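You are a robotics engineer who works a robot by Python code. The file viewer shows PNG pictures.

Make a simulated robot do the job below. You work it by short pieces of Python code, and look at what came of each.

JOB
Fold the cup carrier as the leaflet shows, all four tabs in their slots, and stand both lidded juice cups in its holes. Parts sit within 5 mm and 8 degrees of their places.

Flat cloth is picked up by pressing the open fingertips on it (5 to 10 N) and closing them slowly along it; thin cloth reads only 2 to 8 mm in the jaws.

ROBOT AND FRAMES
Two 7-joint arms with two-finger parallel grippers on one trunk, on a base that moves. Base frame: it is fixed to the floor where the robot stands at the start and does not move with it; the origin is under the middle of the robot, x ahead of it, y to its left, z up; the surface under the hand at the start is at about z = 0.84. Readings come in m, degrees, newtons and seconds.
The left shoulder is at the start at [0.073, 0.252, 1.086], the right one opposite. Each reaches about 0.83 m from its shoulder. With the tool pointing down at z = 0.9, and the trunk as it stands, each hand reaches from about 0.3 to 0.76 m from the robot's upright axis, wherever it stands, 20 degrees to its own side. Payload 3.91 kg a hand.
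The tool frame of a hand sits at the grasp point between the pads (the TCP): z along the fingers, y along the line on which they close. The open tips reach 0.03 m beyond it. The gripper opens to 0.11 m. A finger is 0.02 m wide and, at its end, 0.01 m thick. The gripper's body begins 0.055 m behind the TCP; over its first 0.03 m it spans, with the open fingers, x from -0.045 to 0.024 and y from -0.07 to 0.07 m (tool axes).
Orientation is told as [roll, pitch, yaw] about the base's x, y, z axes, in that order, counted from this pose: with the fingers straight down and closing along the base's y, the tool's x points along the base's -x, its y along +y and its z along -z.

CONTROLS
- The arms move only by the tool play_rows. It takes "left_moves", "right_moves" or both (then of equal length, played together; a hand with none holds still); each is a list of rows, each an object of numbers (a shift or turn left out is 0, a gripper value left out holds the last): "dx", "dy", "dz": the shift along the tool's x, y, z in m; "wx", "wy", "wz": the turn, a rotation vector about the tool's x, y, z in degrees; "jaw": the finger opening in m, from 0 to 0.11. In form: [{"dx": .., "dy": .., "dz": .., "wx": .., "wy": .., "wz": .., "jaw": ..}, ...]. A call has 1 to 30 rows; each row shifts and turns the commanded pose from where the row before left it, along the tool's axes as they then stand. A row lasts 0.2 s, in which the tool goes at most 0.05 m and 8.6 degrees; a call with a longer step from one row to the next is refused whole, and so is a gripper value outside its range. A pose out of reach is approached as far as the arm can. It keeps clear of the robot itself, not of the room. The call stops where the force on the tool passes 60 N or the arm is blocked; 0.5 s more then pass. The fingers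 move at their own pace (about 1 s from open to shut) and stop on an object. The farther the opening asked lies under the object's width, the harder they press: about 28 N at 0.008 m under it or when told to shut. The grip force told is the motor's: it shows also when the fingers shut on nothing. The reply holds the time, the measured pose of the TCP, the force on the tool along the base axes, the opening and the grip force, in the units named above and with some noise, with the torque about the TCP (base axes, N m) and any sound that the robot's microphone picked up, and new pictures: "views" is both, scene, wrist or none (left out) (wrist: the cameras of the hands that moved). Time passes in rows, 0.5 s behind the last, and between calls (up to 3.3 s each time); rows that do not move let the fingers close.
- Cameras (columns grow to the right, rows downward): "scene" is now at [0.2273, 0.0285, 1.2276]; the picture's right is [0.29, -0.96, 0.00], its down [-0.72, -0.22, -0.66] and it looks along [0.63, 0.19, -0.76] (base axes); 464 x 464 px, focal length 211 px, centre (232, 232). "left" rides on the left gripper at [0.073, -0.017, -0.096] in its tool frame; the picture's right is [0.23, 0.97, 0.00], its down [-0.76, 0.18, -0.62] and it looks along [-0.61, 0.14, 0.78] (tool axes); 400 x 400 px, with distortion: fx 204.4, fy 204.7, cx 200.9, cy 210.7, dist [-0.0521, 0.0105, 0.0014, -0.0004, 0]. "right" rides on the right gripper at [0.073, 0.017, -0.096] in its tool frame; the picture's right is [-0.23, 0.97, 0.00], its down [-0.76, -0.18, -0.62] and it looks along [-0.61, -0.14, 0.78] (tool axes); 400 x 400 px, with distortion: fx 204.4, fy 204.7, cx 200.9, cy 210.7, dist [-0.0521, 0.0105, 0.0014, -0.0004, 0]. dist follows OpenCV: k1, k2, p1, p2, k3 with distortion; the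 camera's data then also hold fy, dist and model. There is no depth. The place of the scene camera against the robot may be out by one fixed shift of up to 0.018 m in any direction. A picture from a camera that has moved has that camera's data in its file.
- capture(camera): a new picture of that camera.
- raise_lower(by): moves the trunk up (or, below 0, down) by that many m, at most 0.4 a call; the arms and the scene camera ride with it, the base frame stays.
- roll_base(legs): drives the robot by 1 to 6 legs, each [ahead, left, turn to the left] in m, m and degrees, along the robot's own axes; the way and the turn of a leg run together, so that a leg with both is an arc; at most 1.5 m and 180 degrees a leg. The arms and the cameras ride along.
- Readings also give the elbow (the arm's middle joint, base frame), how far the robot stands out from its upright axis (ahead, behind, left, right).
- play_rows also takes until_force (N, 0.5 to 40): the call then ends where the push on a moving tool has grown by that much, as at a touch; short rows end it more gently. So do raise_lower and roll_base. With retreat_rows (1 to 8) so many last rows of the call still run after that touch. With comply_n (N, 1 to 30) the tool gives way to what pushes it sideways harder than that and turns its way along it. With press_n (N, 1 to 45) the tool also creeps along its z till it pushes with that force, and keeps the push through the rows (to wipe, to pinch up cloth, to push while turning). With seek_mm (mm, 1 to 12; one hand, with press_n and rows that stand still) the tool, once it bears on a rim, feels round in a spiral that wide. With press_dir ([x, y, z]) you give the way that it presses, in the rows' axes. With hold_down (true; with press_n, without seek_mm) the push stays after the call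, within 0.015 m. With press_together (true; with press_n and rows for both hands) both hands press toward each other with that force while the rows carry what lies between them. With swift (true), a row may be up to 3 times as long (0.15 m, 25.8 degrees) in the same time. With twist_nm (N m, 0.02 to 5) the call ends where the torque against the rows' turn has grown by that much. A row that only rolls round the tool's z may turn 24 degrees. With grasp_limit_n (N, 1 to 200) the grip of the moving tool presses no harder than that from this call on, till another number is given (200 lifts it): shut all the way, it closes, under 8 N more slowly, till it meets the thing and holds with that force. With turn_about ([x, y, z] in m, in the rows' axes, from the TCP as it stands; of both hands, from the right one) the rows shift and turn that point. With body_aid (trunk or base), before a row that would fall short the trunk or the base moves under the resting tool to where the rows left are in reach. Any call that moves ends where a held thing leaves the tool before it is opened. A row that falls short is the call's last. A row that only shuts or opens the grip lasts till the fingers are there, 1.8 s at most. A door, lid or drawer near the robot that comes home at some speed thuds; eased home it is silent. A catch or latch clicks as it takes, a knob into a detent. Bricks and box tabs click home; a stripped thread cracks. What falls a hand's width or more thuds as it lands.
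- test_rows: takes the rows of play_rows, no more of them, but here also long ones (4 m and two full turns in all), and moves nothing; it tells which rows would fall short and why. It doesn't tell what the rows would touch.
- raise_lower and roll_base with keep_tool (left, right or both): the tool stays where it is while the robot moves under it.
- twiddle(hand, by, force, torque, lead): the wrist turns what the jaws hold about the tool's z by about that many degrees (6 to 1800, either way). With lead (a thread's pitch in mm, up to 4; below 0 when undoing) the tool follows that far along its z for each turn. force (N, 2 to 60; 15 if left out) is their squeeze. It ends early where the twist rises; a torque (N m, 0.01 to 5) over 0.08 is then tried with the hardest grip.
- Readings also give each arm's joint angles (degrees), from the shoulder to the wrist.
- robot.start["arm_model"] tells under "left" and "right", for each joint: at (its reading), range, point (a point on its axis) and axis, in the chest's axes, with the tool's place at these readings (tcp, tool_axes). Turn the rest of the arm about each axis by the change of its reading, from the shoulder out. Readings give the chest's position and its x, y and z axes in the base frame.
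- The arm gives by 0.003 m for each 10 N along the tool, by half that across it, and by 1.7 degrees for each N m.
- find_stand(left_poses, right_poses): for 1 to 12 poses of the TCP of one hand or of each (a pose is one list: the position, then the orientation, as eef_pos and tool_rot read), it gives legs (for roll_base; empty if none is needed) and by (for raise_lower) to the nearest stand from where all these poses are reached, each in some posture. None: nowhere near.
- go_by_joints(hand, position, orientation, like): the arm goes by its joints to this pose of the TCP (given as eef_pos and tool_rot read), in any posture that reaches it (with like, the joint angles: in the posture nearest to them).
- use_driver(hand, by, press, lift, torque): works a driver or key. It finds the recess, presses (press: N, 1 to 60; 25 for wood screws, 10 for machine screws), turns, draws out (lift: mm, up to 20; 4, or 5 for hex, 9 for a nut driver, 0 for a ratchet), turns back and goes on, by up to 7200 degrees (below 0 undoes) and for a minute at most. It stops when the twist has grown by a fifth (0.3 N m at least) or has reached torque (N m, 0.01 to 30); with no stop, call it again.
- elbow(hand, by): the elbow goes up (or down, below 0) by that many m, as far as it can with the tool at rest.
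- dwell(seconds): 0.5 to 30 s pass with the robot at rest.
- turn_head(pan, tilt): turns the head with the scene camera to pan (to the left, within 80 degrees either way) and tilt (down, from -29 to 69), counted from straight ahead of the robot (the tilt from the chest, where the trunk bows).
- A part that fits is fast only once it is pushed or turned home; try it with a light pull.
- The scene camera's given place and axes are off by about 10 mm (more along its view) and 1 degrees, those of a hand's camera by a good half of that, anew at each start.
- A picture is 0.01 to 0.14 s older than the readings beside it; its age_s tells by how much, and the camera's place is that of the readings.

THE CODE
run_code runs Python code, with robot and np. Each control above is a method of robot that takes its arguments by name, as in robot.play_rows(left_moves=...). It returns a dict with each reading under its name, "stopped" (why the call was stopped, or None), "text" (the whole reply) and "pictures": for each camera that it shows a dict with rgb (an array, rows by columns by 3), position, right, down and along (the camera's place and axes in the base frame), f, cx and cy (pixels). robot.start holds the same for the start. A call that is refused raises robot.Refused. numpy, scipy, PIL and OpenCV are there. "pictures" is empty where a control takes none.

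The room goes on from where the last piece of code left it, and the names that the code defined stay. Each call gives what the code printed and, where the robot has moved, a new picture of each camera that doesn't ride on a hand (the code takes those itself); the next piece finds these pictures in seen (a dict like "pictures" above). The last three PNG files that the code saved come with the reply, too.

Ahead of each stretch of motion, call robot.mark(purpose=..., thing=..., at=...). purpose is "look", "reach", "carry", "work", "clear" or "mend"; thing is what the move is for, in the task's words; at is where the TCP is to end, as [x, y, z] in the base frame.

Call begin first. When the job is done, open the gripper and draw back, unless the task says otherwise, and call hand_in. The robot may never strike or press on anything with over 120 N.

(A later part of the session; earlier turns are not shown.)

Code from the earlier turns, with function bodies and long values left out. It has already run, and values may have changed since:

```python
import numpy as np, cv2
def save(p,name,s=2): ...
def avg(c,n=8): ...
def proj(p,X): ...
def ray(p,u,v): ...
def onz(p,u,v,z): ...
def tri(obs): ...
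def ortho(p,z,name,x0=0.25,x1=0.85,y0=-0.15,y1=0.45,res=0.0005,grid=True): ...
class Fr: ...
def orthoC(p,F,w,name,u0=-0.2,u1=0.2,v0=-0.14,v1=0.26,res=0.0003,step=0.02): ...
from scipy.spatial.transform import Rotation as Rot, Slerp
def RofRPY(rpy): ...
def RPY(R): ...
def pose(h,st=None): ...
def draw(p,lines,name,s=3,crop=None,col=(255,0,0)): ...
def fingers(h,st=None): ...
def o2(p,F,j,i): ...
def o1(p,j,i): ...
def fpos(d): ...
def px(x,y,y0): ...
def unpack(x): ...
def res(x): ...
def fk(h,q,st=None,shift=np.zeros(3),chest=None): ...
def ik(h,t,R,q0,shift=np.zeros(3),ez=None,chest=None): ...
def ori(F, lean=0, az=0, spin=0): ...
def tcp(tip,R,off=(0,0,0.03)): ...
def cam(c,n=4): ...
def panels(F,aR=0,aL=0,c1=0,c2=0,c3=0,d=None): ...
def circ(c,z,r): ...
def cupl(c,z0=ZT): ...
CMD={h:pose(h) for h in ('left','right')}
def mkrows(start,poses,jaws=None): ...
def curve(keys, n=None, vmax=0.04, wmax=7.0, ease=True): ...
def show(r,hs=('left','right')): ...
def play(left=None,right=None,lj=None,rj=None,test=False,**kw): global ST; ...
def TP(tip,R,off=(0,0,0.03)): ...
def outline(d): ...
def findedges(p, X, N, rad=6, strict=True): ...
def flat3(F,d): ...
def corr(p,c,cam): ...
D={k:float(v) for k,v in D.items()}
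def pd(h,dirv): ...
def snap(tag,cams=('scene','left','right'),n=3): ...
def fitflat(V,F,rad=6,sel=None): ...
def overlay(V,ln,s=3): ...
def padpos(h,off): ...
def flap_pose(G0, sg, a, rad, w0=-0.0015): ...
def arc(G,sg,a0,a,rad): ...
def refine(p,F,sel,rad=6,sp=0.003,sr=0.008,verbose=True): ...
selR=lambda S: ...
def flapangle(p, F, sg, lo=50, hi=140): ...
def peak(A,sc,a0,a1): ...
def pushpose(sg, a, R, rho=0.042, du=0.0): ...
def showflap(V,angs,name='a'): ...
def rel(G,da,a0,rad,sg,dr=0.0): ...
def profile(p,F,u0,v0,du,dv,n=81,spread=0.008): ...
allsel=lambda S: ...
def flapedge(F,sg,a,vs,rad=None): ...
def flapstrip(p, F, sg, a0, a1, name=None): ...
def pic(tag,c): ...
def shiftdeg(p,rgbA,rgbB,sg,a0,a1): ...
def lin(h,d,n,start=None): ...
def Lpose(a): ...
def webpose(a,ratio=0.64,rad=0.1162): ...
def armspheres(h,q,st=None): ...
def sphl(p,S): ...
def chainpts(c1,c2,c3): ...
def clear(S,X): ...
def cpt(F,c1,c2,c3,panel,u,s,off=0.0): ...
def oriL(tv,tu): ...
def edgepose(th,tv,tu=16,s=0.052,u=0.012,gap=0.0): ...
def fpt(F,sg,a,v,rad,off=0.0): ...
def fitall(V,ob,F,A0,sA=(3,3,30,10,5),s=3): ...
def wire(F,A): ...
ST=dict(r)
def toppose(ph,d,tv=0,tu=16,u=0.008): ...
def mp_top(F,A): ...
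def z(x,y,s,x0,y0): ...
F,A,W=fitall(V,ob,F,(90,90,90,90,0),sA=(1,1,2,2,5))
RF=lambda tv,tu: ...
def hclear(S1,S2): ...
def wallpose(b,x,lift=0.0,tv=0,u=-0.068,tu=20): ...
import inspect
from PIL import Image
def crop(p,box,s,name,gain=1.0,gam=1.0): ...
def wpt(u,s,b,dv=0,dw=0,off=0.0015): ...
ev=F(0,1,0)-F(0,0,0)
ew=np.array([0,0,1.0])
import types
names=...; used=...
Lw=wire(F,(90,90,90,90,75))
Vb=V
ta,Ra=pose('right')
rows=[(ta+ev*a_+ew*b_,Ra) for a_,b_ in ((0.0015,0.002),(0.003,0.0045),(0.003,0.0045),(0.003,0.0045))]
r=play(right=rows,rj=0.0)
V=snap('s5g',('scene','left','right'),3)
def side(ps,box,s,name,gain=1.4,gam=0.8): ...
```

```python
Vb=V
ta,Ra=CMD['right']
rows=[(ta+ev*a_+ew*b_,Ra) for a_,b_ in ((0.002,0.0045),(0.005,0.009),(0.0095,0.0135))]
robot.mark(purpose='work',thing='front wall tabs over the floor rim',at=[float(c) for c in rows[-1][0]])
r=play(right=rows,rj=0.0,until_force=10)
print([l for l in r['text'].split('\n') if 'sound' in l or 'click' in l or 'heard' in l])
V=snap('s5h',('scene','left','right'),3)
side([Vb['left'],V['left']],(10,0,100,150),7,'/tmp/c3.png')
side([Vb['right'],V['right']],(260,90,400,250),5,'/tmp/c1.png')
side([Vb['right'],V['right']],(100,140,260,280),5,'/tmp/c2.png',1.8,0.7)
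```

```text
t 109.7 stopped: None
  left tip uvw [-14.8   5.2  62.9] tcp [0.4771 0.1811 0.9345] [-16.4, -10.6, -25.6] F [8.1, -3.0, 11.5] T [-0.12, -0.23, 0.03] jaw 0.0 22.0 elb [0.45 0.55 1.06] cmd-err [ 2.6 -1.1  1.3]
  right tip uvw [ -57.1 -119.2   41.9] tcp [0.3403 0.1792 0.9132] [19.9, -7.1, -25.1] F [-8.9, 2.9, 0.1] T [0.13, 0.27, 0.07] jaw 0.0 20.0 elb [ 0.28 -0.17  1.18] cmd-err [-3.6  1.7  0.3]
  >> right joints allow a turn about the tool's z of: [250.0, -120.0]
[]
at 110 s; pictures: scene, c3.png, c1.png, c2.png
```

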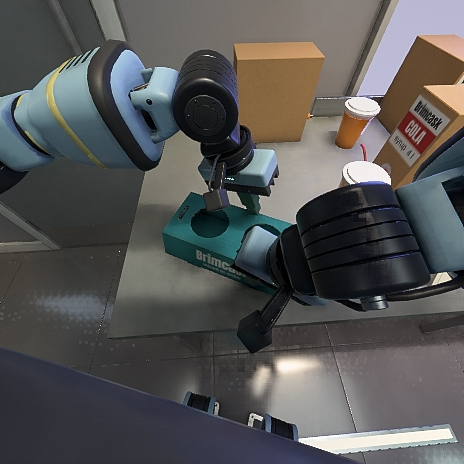

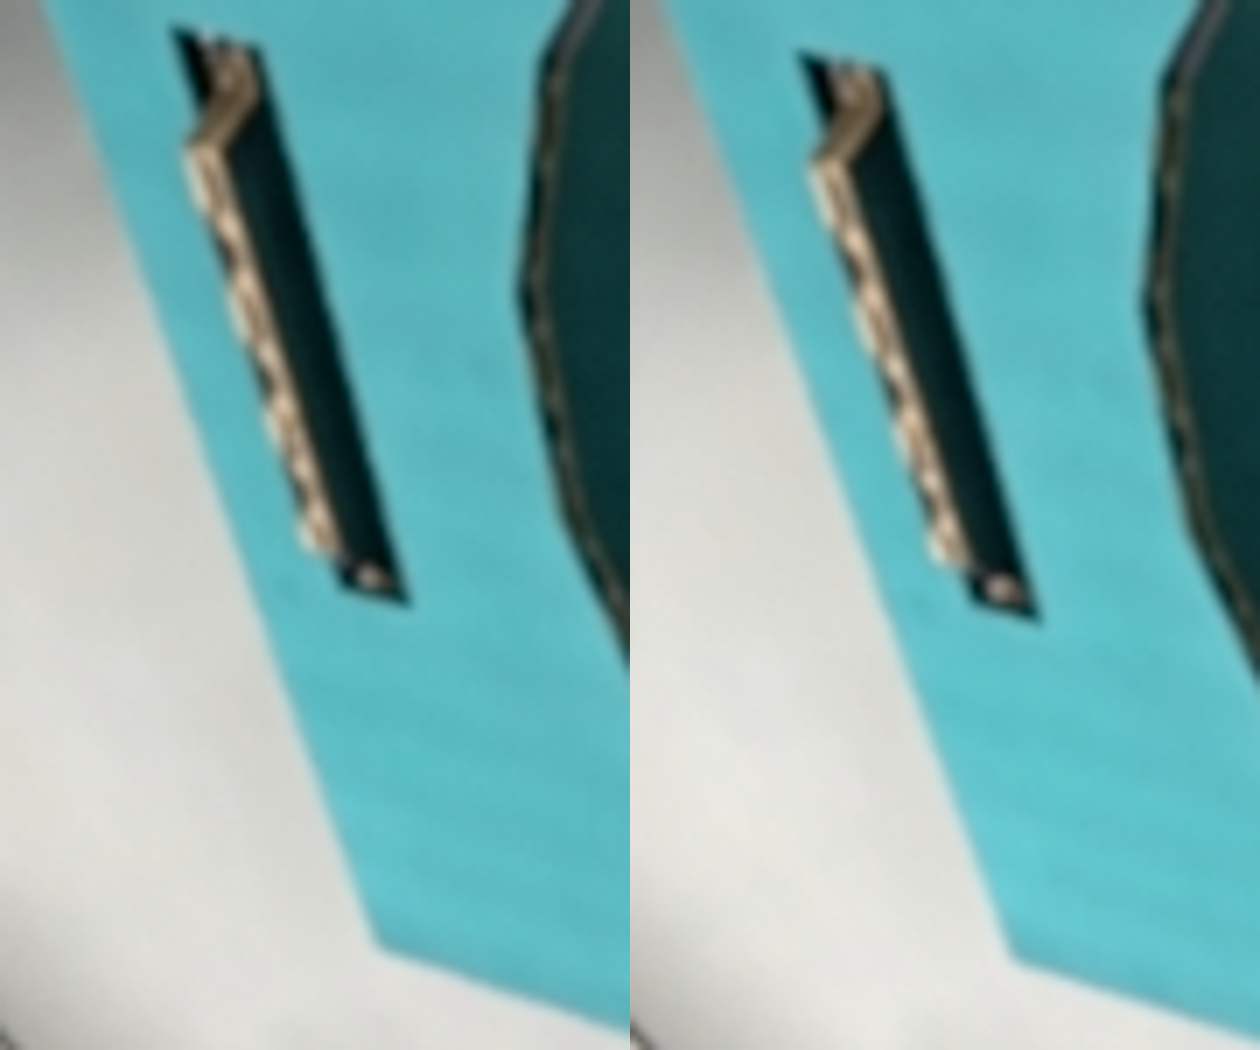

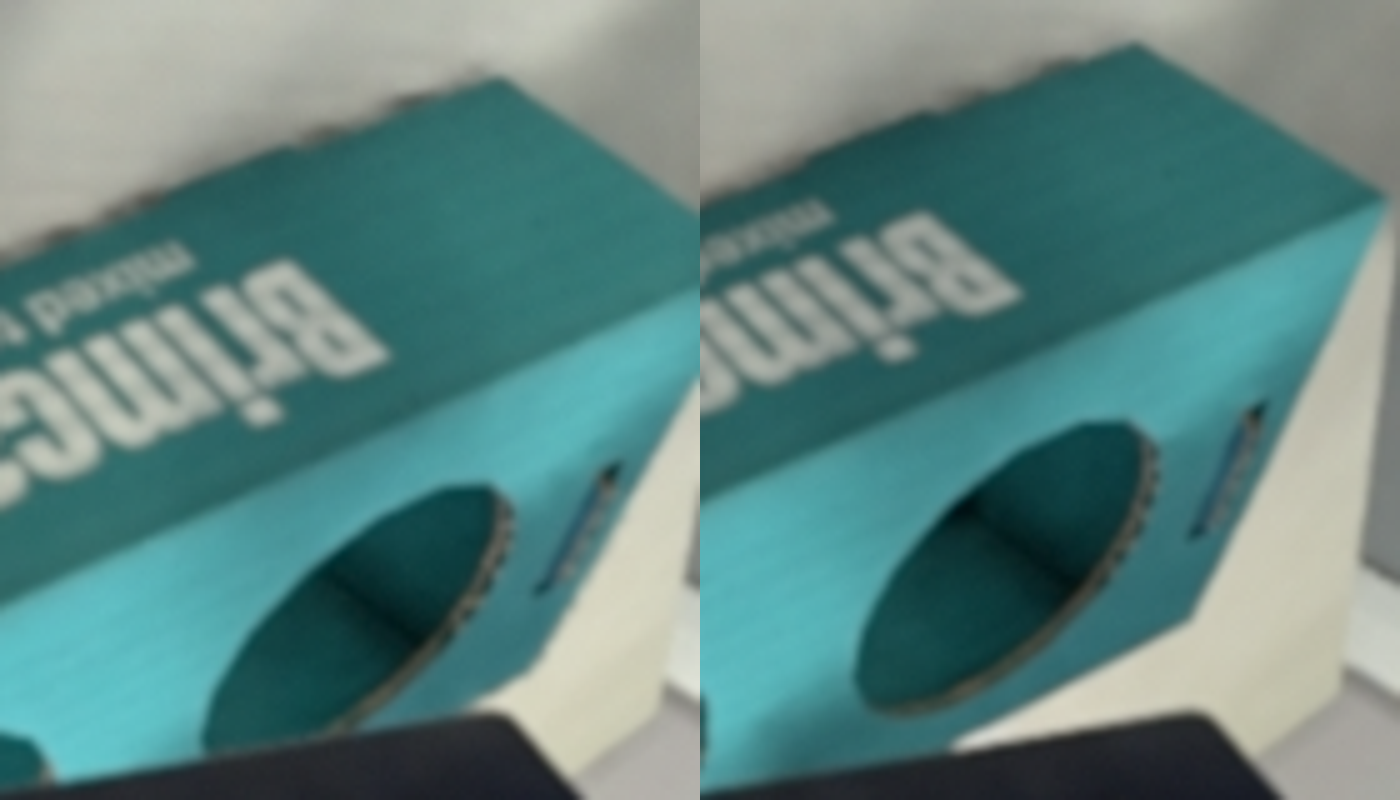

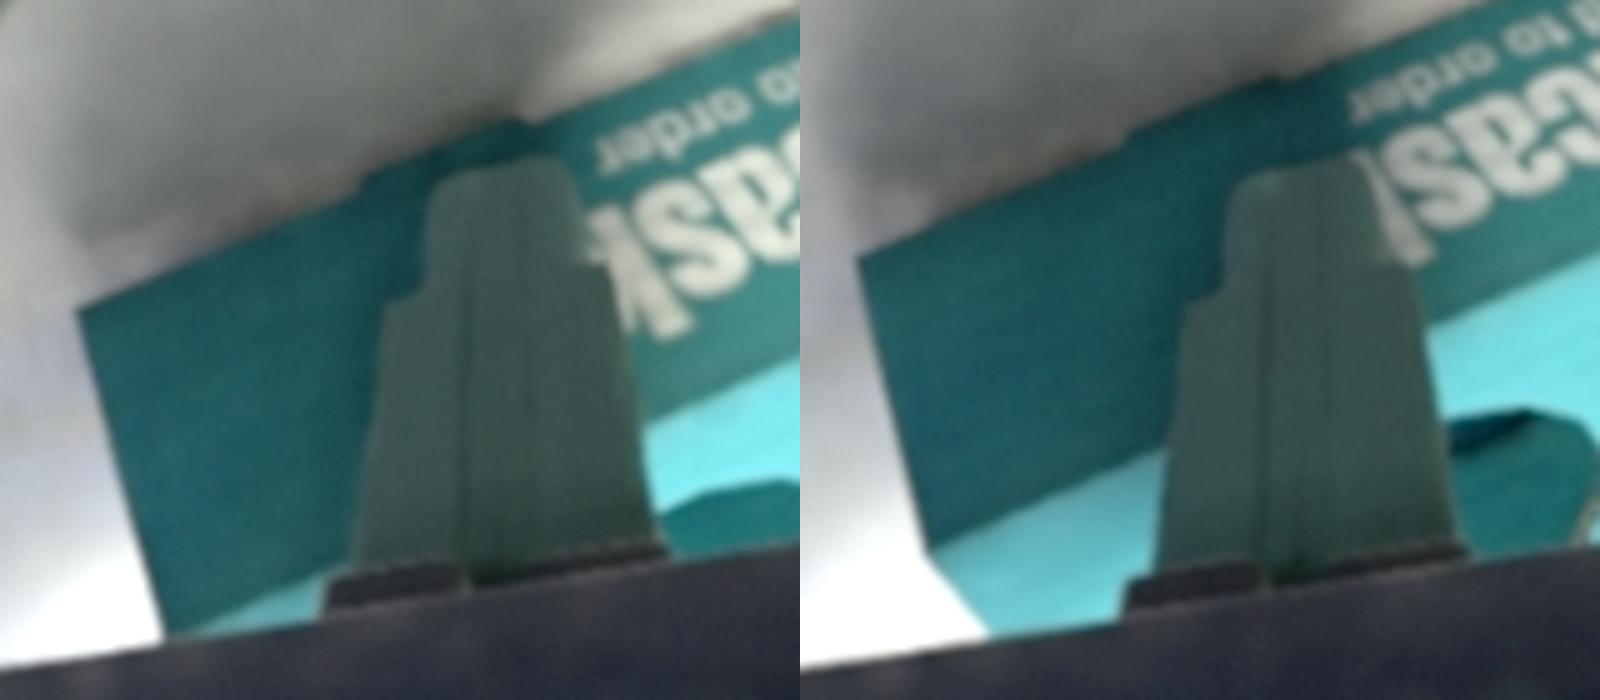

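```python
ob={'right':{'oedL':(347.4*3,98.4*3),'oc3L':(397*3,129.4*3),'oc2L':(358.4*3,214.4*3),'oedR':(111.6*3,192*3),'oc3R':(125*3,251*3)},
    'left':{'oc2R':(64.6*3,137.1*3),'osR':(52.1*3,48*3)}}
try:
    out=fitall(V,ob,F,(90,90,90,90,72),sA=(1,1,1.0,1.5,10))
    print(out)
except Exception as e:
    import traceback; traceback.print_exc()
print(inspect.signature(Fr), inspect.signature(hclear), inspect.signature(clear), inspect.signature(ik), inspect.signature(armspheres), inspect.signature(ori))
print(D)
print(vars(F))
```

```text
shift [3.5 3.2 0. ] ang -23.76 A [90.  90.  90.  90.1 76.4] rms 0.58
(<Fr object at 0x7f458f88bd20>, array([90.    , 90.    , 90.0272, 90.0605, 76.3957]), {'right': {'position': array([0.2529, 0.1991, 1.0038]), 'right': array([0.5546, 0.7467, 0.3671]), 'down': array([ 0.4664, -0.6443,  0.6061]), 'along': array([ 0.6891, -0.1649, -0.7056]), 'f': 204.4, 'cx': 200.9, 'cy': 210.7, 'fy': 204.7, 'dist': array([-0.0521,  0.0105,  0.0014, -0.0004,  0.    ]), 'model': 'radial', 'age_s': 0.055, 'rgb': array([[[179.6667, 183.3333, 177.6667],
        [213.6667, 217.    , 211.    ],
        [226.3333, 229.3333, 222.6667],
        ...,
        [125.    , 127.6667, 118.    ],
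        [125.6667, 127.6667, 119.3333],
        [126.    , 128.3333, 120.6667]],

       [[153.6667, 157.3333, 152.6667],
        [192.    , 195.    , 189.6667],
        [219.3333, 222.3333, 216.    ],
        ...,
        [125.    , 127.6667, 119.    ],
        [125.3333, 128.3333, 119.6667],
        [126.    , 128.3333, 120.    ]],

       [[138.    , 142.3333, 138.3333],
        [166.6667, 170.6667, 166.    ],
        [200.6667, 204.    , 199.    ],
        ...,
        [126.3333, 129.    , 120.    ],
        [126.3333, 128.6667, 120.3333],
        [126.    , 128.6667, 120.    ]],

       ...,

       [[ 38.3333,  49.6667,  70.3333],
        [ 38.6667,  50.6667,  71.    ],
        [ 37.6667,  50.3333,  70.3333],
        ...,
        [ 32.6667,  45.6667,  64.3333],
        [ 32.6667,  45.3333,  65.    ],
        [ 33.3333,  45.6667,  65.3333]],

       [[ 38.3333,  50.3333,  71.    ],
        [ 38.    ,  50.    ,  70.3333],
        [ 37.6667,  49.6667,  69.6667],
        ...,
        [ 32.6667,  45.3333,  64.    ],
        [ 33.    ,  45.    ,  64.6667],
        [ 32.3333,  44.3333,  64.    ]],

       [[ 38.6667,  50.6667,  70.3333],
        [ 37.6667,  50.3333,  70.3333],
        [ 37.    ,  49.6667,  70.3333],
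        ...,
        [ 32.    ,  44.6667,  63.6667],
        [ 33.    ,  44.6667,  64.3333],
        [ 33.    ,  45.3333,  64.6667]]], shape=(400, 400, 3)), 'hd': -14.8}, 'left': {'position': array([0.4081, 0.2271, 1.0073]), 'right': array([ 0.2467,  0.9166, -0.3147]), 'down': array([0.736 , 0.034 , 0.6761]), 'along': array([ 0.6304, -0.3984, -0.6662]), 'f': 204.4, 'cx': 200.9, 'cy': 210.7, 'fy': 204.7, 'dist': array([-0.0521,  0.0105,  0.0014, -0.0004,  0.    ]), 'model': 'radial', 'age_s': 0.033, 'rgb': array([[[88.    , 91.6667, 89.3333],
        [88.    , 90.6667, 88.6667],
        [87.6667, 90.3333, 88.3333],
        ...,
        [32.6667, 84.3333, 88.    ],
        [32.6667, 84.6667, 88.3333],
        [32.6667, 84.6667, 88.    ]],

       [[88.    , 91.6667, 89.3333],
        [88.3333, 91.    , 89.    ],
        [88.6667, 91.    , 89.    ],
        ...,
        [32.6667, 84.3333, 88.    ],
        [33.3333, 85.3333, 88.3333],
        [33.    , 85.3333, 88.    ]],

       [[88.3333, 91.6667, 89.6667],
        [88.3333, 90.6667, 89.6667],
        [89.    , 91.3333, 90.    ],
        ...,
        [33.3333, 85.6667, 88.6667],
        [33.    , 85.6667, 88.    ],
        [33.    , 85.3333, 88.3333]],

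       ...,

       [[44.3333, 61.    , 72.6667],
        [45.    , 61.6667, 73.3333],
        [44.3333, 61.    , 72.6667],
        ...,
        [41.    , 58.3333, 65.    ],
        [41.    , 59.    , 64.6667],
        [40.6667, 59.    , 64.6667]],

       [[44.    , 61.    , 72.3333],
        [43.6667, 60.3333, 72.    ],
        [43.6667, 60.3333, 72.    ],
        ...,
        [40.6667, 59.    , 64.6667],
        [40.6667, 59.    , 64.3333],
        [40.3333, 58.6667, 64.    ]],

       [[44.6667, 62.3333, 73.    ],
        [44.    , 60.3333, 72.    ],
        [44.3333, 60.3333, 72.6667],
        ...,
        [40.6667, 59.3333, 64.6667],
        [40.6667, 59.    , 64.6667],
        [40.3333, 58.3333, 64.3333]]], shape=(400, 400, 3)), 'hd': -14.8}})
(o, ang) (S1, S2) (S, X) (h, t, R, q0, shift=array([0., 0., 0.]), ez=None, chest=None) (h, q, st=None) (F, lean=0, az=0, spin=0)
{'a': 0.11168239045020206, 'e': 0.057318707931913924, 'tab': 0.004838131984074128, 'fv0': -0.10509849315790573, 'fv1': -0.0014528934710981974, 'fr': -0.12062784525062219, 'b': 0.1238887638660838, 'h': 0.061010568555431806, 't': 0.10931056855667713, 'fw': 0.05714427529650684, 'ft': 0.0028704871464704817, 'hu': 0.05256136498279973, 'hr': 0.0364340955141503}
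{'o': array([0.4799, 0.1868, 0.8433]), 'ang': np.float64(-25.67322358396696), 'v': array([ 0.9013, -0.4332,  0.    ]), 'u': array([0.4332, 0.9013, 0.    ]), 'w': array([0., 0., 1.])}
at 110 s; pictures: none, as the robot has not moved
```

```python
Fold=F; F=out[0]
print(vars(F))
eu,ev,ew=F.u,F.v,F.w
def RP(lam,tv=0):
    lam=np.radians(lam); z=np.sin(lam)*eu-np.cos(lam)*ew; y=-ev; xx=np.cross(y,z)
    M=np.column_stack([xx,y,z])
    return Rot.from_rotvec(eu*np.radians(tv)).as_matrix()@M
def tipuvw(h):
    t,R=pose(h); return (F.inv(t+R@np.array([0,0,0.03]))*1000).round(1)
print(tipuvw('left'),tipuvw('right'))
qL=np.array(ST['left_joint angles']); qR=np.array(ST['right_joint angles'])
SL=armspheres('left',qL)
for lam in (5,10,15,20):
    for wv in (0.064,0.038):
        k=TP(F(-0.0526,-0.1035,wv),RP(lam))
        res=ik('right',k[0],k[1],qR)
        print(lam,wv,res if not isinstance(res,tuple) else [np.round(a,3) for a in res])
```

```text
{'o': array([0.4842, 0.1885, 0.8433]), 'ang': np.float64(-23.756939604970473), 'v': array([ 0.9153, -0.4029,  0.    ]), 'u': array([0.4029, 0.9153, 0.    ]), 'w': array([0., 0., 1.])}
[-18.3   1.5  62.9] [ -56.4 -124.3   41.9]
5 0.064 [array([ 132.971,   10.042,  -95.647,  111.049,  -81.157,   77.711, -161.226]), np.float64(0.006), array([[ 0.014,  0.043,  1.092],
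       [-0.004, -0.025,  1.092],
       [ 0.084, -0.067,  1.113],
       [ 0.303, -0.137,  1.161],
       [ 0.342, -0.042,  1.154],
       [ 0.361,  0.164,  1.127],
       [ 0.362,  0.169,  1.072]])]
5 0.038 [array([ 132.906,    9.36 , -100.084,  111.372,  -82.848,   73.455, -160.791]), np.float64(0.015), array([[ 0.014,  0.043,  1.092],
       [-0.004, -0.025,  1.092],
       [ 0.085, -0.066,  1.113],
       [ 0.305, -0.134,  1.159],
       [ 0.343, -0.039,  1.143],
       [ 0.361,  0.164,  1.101],
       [ 0.362,  0.169,  1.046]])]
10 0.064 [array([ 133.247,   13.206,  -96.325,  114.457,  -83.186,   72.409, -160.629]), np.float64(0.006), array([[ 0.014,  0.043,  1.092],
       [-0.004, -0.025,  1.092],
       [ 0.082, -0.072,  1.113],
       [ 0.296, -0.154,  1.162],
       [ 0.334, -0.059,  1.154],
       [ 0.353,  0.147,  1.124],
       [ 0.357,  0.156,  1.07 ]])]
10 0.038 [array([ 135.644,   11.953, -103.136,  114.747,  -83.646,   65.559, -160.258]), np.float64(0.009), array([[ 0.014,  0.043,  1.092],
       [-0.004, -0.025,  1.092],
       [ 0.082, -0.069,  1.117],
       [ 0.297, -0.147,  1.172],
       [ 0.335, -0.054,  1.152],
       [ 0.353,  0.147,  1.098],
       [ 0.357,  0.156,  1.044]])]
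15 0.064 [array([ 133.567,   16.311,  -97.374,  117.68 ,  -85.471,   66.854, -159.981]), np.float64(0.006), array([[ 0.014,  0.043,  1.092],
       [-0.004, -0.025,  1.092],
       [ 0.079, -0.076,  1.113],
       [ 0.289, -0.17 ,  1.163],
       [ 0.327, -0.076,  1.152],
       [ 0.345,  0.13 ,  1.12 ],
       [ 0.351,  0.143,  1.067]])]
15 0.038 [array([ 133.64 ,   15.456, -102.117,  117.911,  -87.871,   62.522, -159.08 ]), np.float64(0.019), array([[ 0.014,  0.043,  1.092],
       [-0.004, -0.025,  1.092],
       [ 0.08 , -0.075,  1.114],
       [ 0.291, -0.166,  1.161],
       [ 0.329, -0.073,  1.142],
       [ 0.345,  0.13 ,  1.094],
       [ 0.351,  0.143,  1.041]])]
20 0.064 [array([ 134.047,   19.308,  -98.919,  120.697,  -88.027,   60.936, -159.222]), np.float64(0.007), array([[ 0.014,  0.043,  1.092],
       [-0.004, -0.025,  1.092],
       [ 0.076, -0.081,  1.114],
       [ 0.28 , -0.186,  1.164],
       [ 0.319, -0.092,  1.151],
       [ 0.338,  0.113,  1.114],
       [ 0.346,  0.13 ,  1.062]])]
20 0.038 [array([ 140.122,   16.615, -109.468,  120.844,  -87.719,   50.242, -158.079]), np.float64(0.011), array([[ 0.014,  0.043,  1.092],
       [-0.004, -0.025,  1.092],
       [ 0.076, -0.076,  1.124],
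       [ 0.279, -0.171,  1.193],
       [ 0.318, -0.081,  1.163],
       [ 0.338,  0.113,  1.088],
       [ 0.346,  0.13 ,  1.036]])]
at 110 s; pictures: none, as the robot has not moved
```

```python
from scipy.spatial.transform import Slerp
ta,Ra=CMD['right']
Rp=RP(15)
sl=Slerp([0,1],Rot.from_matrix(np.array([Ra,Rp])))
ang=np.degrees((Rot.from_matrix(Ra).inv()*Rot.from_matrix(Rp)).magnitude()); print(ang)
tp0=F.inv(ta+Ra@np.array([0,0,0.03])); print(tp0)
fr=np.array([0.02,0.10,0.19,0.28,0.37,0.46,0.55,0.64,0.73,0.82,0.91,0.97,1.0])
tv_=[-0.1275,-0.127,-0.121,-0.114,-0.109,-0.106,-0.105,-0.104,-0.1035,-0.1035,-0.1035,-0.1035,-0.1035]
tw_=[0.049,0.059,0.0655,0.0665,0.0665,0.0665,0.0665,0.0665,0.0665,0.0665,0.0665,0.066,0.066]
rowsR=[TP(F(-0.056+0.0034*f_,a_,b_),sl(f_).as_matrix()) for f_,a_,b_ in zip(fr,tv_,tw_)]
jw=[0,0,0,0,0,0,0,0.005,0.010,0.015,0.020,0.020,0.020]
print(play(right=rowsR,rj=jw,test=True)['text'])
q=qR.copy()
for k in rowsR[::2]+[TP(F(-0.0526,-0.1035,0.038),Rp)]:
    q,e_,J=ik('right',k[0],k[1],q)
    print(q.round(0),J[3].round(3),hclear(armspheres('right',q),SL))
```

```text
89.9553806670306
[-0.0564 -0.1202  0.0416]
every row is in reach
every row is in reach
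[ 138.   15. -104.  129. -100.   59.  -55.] [ 0.285 -0.165  1.185] 34
[ 139.   17. -102.  127.  -94.   59.  -75.] [ 0.279 -0.172  1.192] 31
[ 138.   18. -102.  124.  -91.   59.  -97.] [ 0.278 -0.177  1.187] 30
[ 138.   18. -101.  122.  -88.   60. -116.] [ 0.279 -0.177  1.183] 28
[ 137.   17. -101.  120.  -86.   61. -135.] [ 0.281 -0.175  1.18 ] 20
[ 137.   17. -100.  118.  -84.   63. -152.] [ 0.284 -0.171  1.178] 14
[ 136.   16. -100.  118.  -84.   64. -160.] [ 0.286 -0.168  1.177] 13
[ 134.   15. -102.  118.  -88.   62. -159.] [ 0.291 -0.166  1.162] 19
at 110 s; pictures: scene
```

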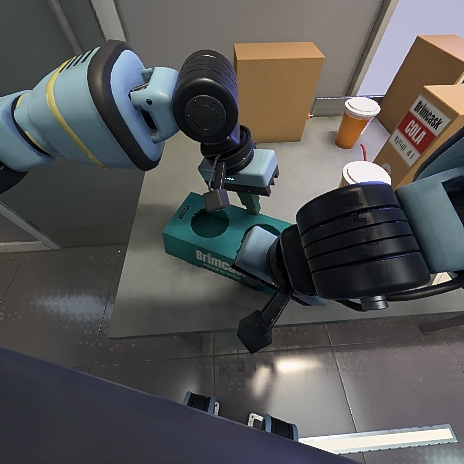

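```python
for lam in (15,20,24):
    for tvv in (0,4):
        Rp=RP(lam,tvv); q=qR.copy(); o_=[]
        for wv in (0.066,0.038):
            k=TP(F(-0.0526,-0.1035,wv),Rp)
            q,e_,J=ik('right',k[0],k[1],q); o_.append((q.round(0)[5:],J[3].round(3),hclear(armspheres('right',q),SL)))
        print(lam,tvv,(Rp[:,2]@ev).round(3),o_)
```

```text
15 0 0.0 [(array([  67., -160.]), array([ 0.288, -0.171,  1.163]), 13), (array([  65., -159.]), array([ 0.292, -0.169,  1.148]), 19)]
15 4 -0.067 [(array([  69., -163.]), array([ 0.289, -0.176,  1.146]), 12), (array([  67., -163.]), array([ 0.292, -0.175,  1.131]), 19)]
20 0 0.0 [(array([  61., -159.]), array([ 0.28 , -0.186,  1.164]), 22), (array([  59., -158.]), array([ 0.284, -0.185,  1.148]), 30)]
20 4 -0.066 [(array([  64., -163.]), array([ 0.281, -0.192,  1.145]), 21), (array([  62., -162.]), array([ 0.284, -0.191,  1.13 ]), 29)]
24 0 0.0 [(array([  55., -159.]), array([ 0.272, -0.196,  1.173]), 29), (array([  53., -157.]), array([ 0.277, -0.194,  1.157]), 36)]
24 4 -0.064 [(array([  59., -162.]), array([ 0.274, -0.204,  1.144]), 28), (array([  57., -161.]), array([ 0.277, -0.203,  1.129]), 36)]
at 110 s; pictures: none, as the robot has not moved
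```

```python
Rp=RP(20)
sl=Slerp([0,1],Rot.from_matrix(np.array([Ra,Rp])))
rowsR=[TP(F(-0.056+0.0048*f_,a_,b_+0.0005),sl(f_).as_matrix()) for f_,a_,b_ in zip(fr,tv_,tw_)]
robot.mark(purpose='mend',thing='front wall of the cup carrier (pinch it through the hole)',at=[float(c) for c in rowsR[-1][0]])
r=play(right=rowsR,rj=jw)
V=snap('s5i',('scene','left','right'),3)
Lw=wire(F,(90,90,90,90,52))
draw(V['right'],Lw,'/tmp/o_r.png',3)
draw(V['left'],Lw,'/tmp/o_l.png',3)
draw(V['right'],[],'/tmp/o_r0.png',3)
```

```text
t 113.0 stopped: None
  left tip uvw [-19.2  -0.3  63. ] tcp [0.4754 0.1809 0.9346] [-16.5, -10.0, -25.6] F [3.1, 0.7, 11.9] T [-0.03, -0.01, 0.02] jaw 0.0 21.8 elb [0.45 0.55 1.07] cmd-err [ 0.9 -1.3  1.4]
  right tip uvw [ -50.6 -103.2   69. ] tcp [0.365  0.1746 0.9405] [-0.7, -19.8, 66.5] F [-0.8, 0.2, 0.1] T [0.01, -0.02, -0.01] jaw 0.0201 0.0 elb [ 0.28 -0.18  1.19] cmd-err [0.2 0.6 2.5]
  >> right joints allow a turn about the tool's z of: [350.0, -10.0]
at 113 s; pictures: scene, o_r.png, o_l.png, o_r0.png
```

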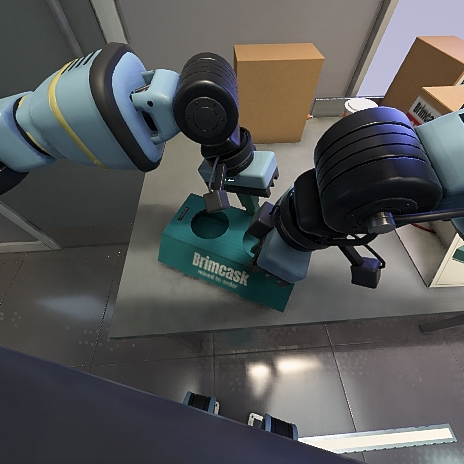

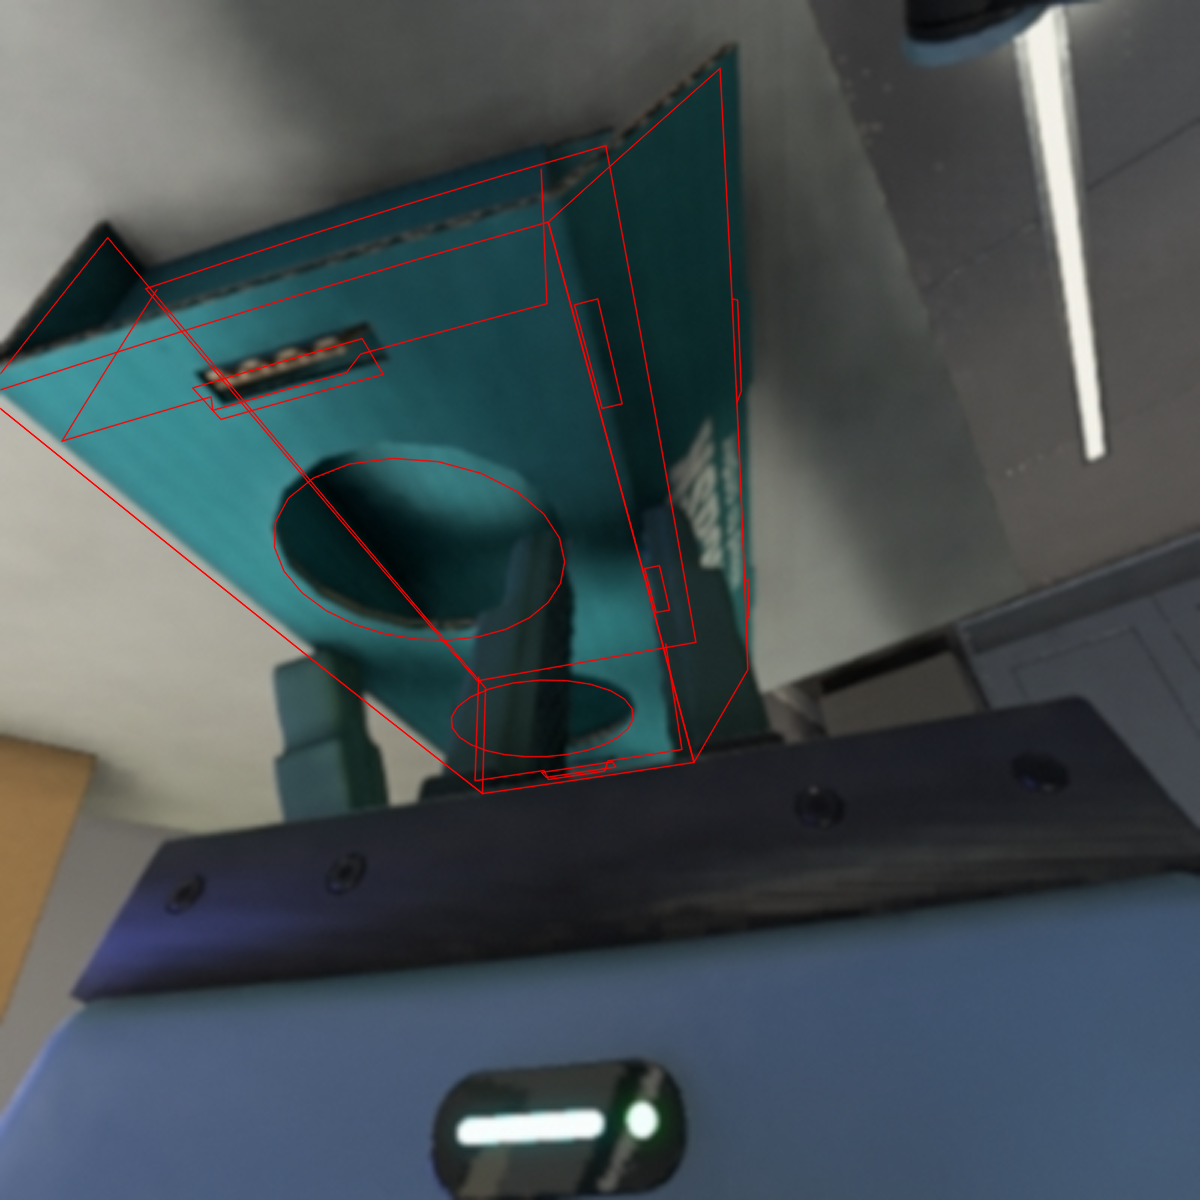

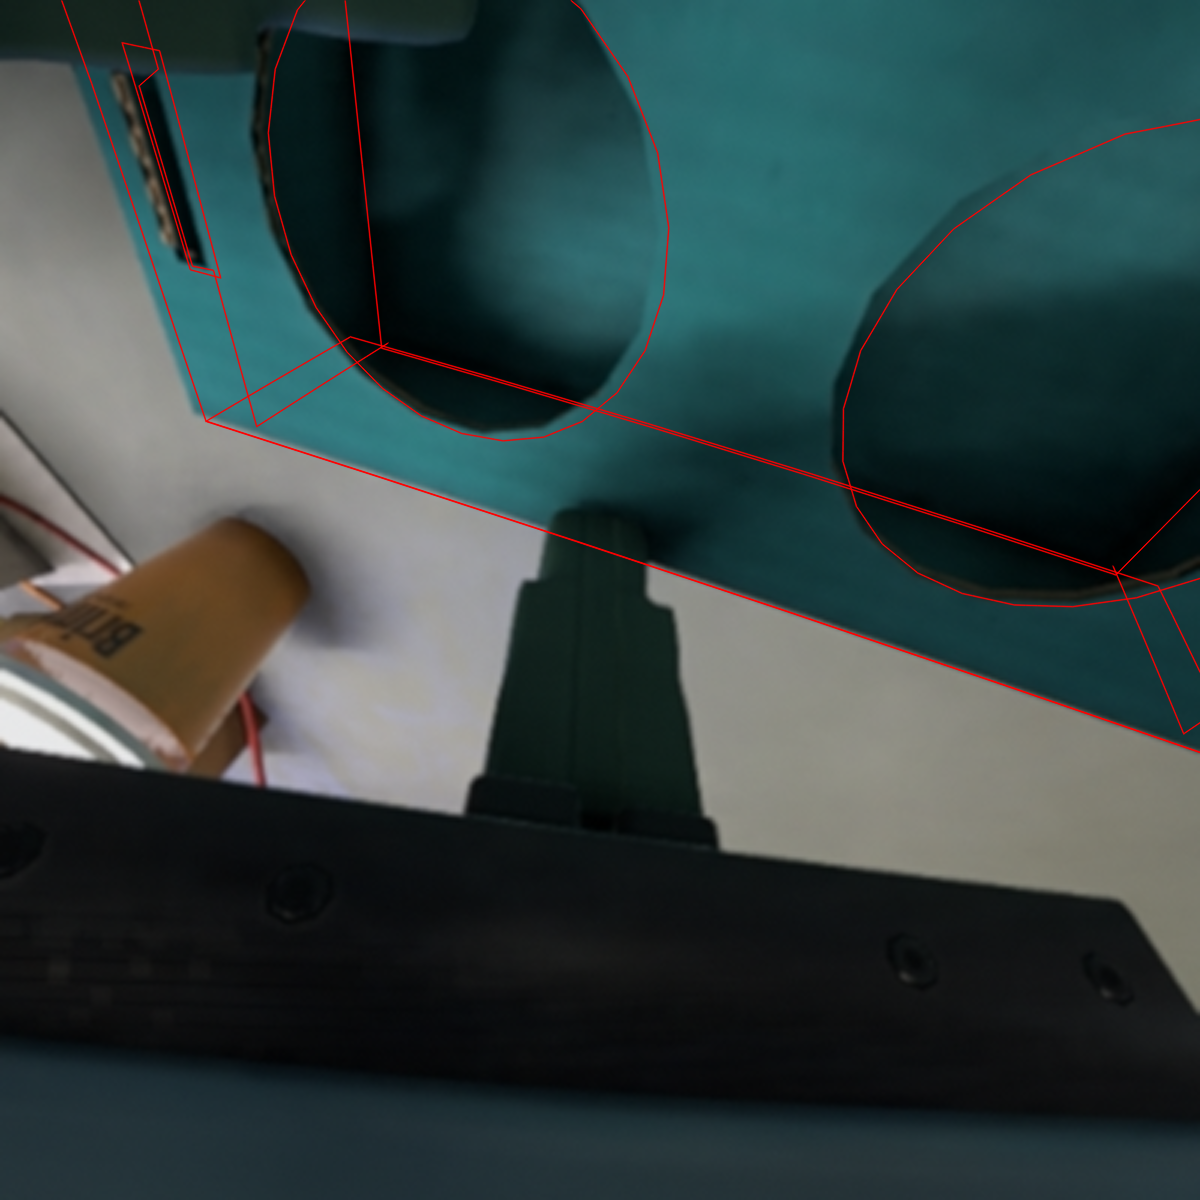

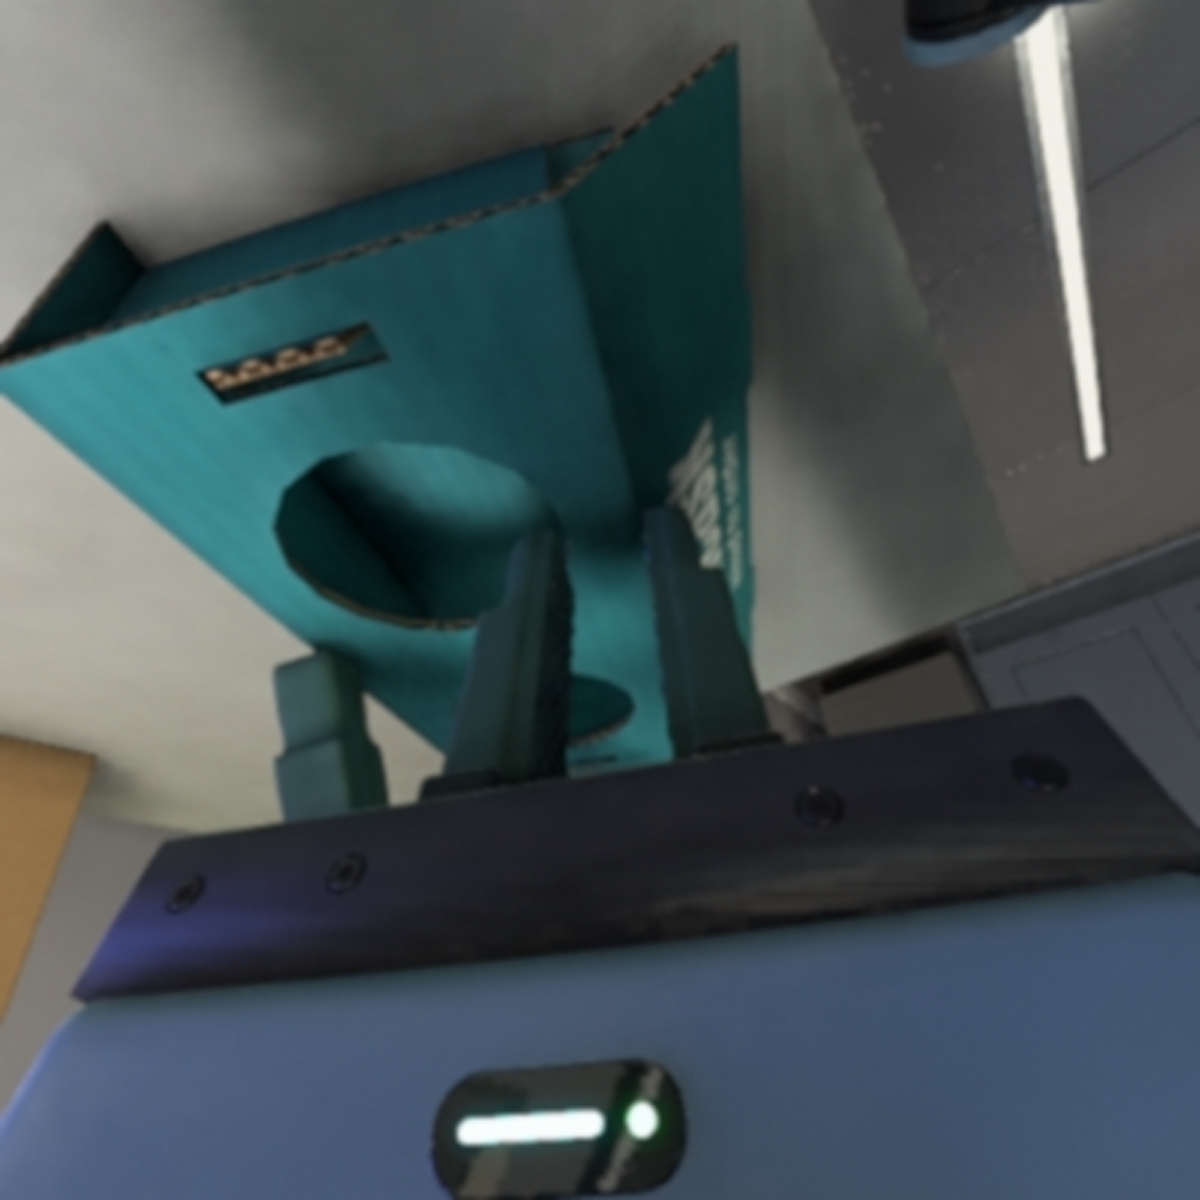

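```python
ob={'right':{'oedR':(738,45),'oc3R':(556,197),'flR':(612,127),'osR':(294,363.5)},
    'left':{'oc2R':(195,412)}}
out=fitall(V,ob,F,(90,90,90,90,52),sA=(1,1,1.0,2,10))
F3,A3,V3=out
Lw=wire(F3,A3)
draw(V3['right'],Lw+list(fingers('right')),'/tmp/o_r.png',4,crop=(0,0,300,280))
draw(V3['left'],Lw,'/tmp/o_l.png',3)
crop(V['right'],(150,0,270,100),10,'/tmp/c1.png',1.8,0.7)
t,R=pose('right'); print((F3.inv(t+R@np.array([0,0,0.03]))*1000).round(1), (F3.inv(CMD['right'][0]+R@np.array([0,0,0.03]))*1000).round(1))
print(V3['right']['position']-V['right']['position'])
```

```text
shift [-1.  -3.8  0. ] ang -23.27 A [90.  90.  89.3 91.4 49. ] rms 0.66
[-48.8 -99.8  69. ] [-49.5 -99.8  66.5]
[-0.0014  0.0001  0.0032]
at 113 s; pictures: o_r.png, o_l.png, c1.png
```

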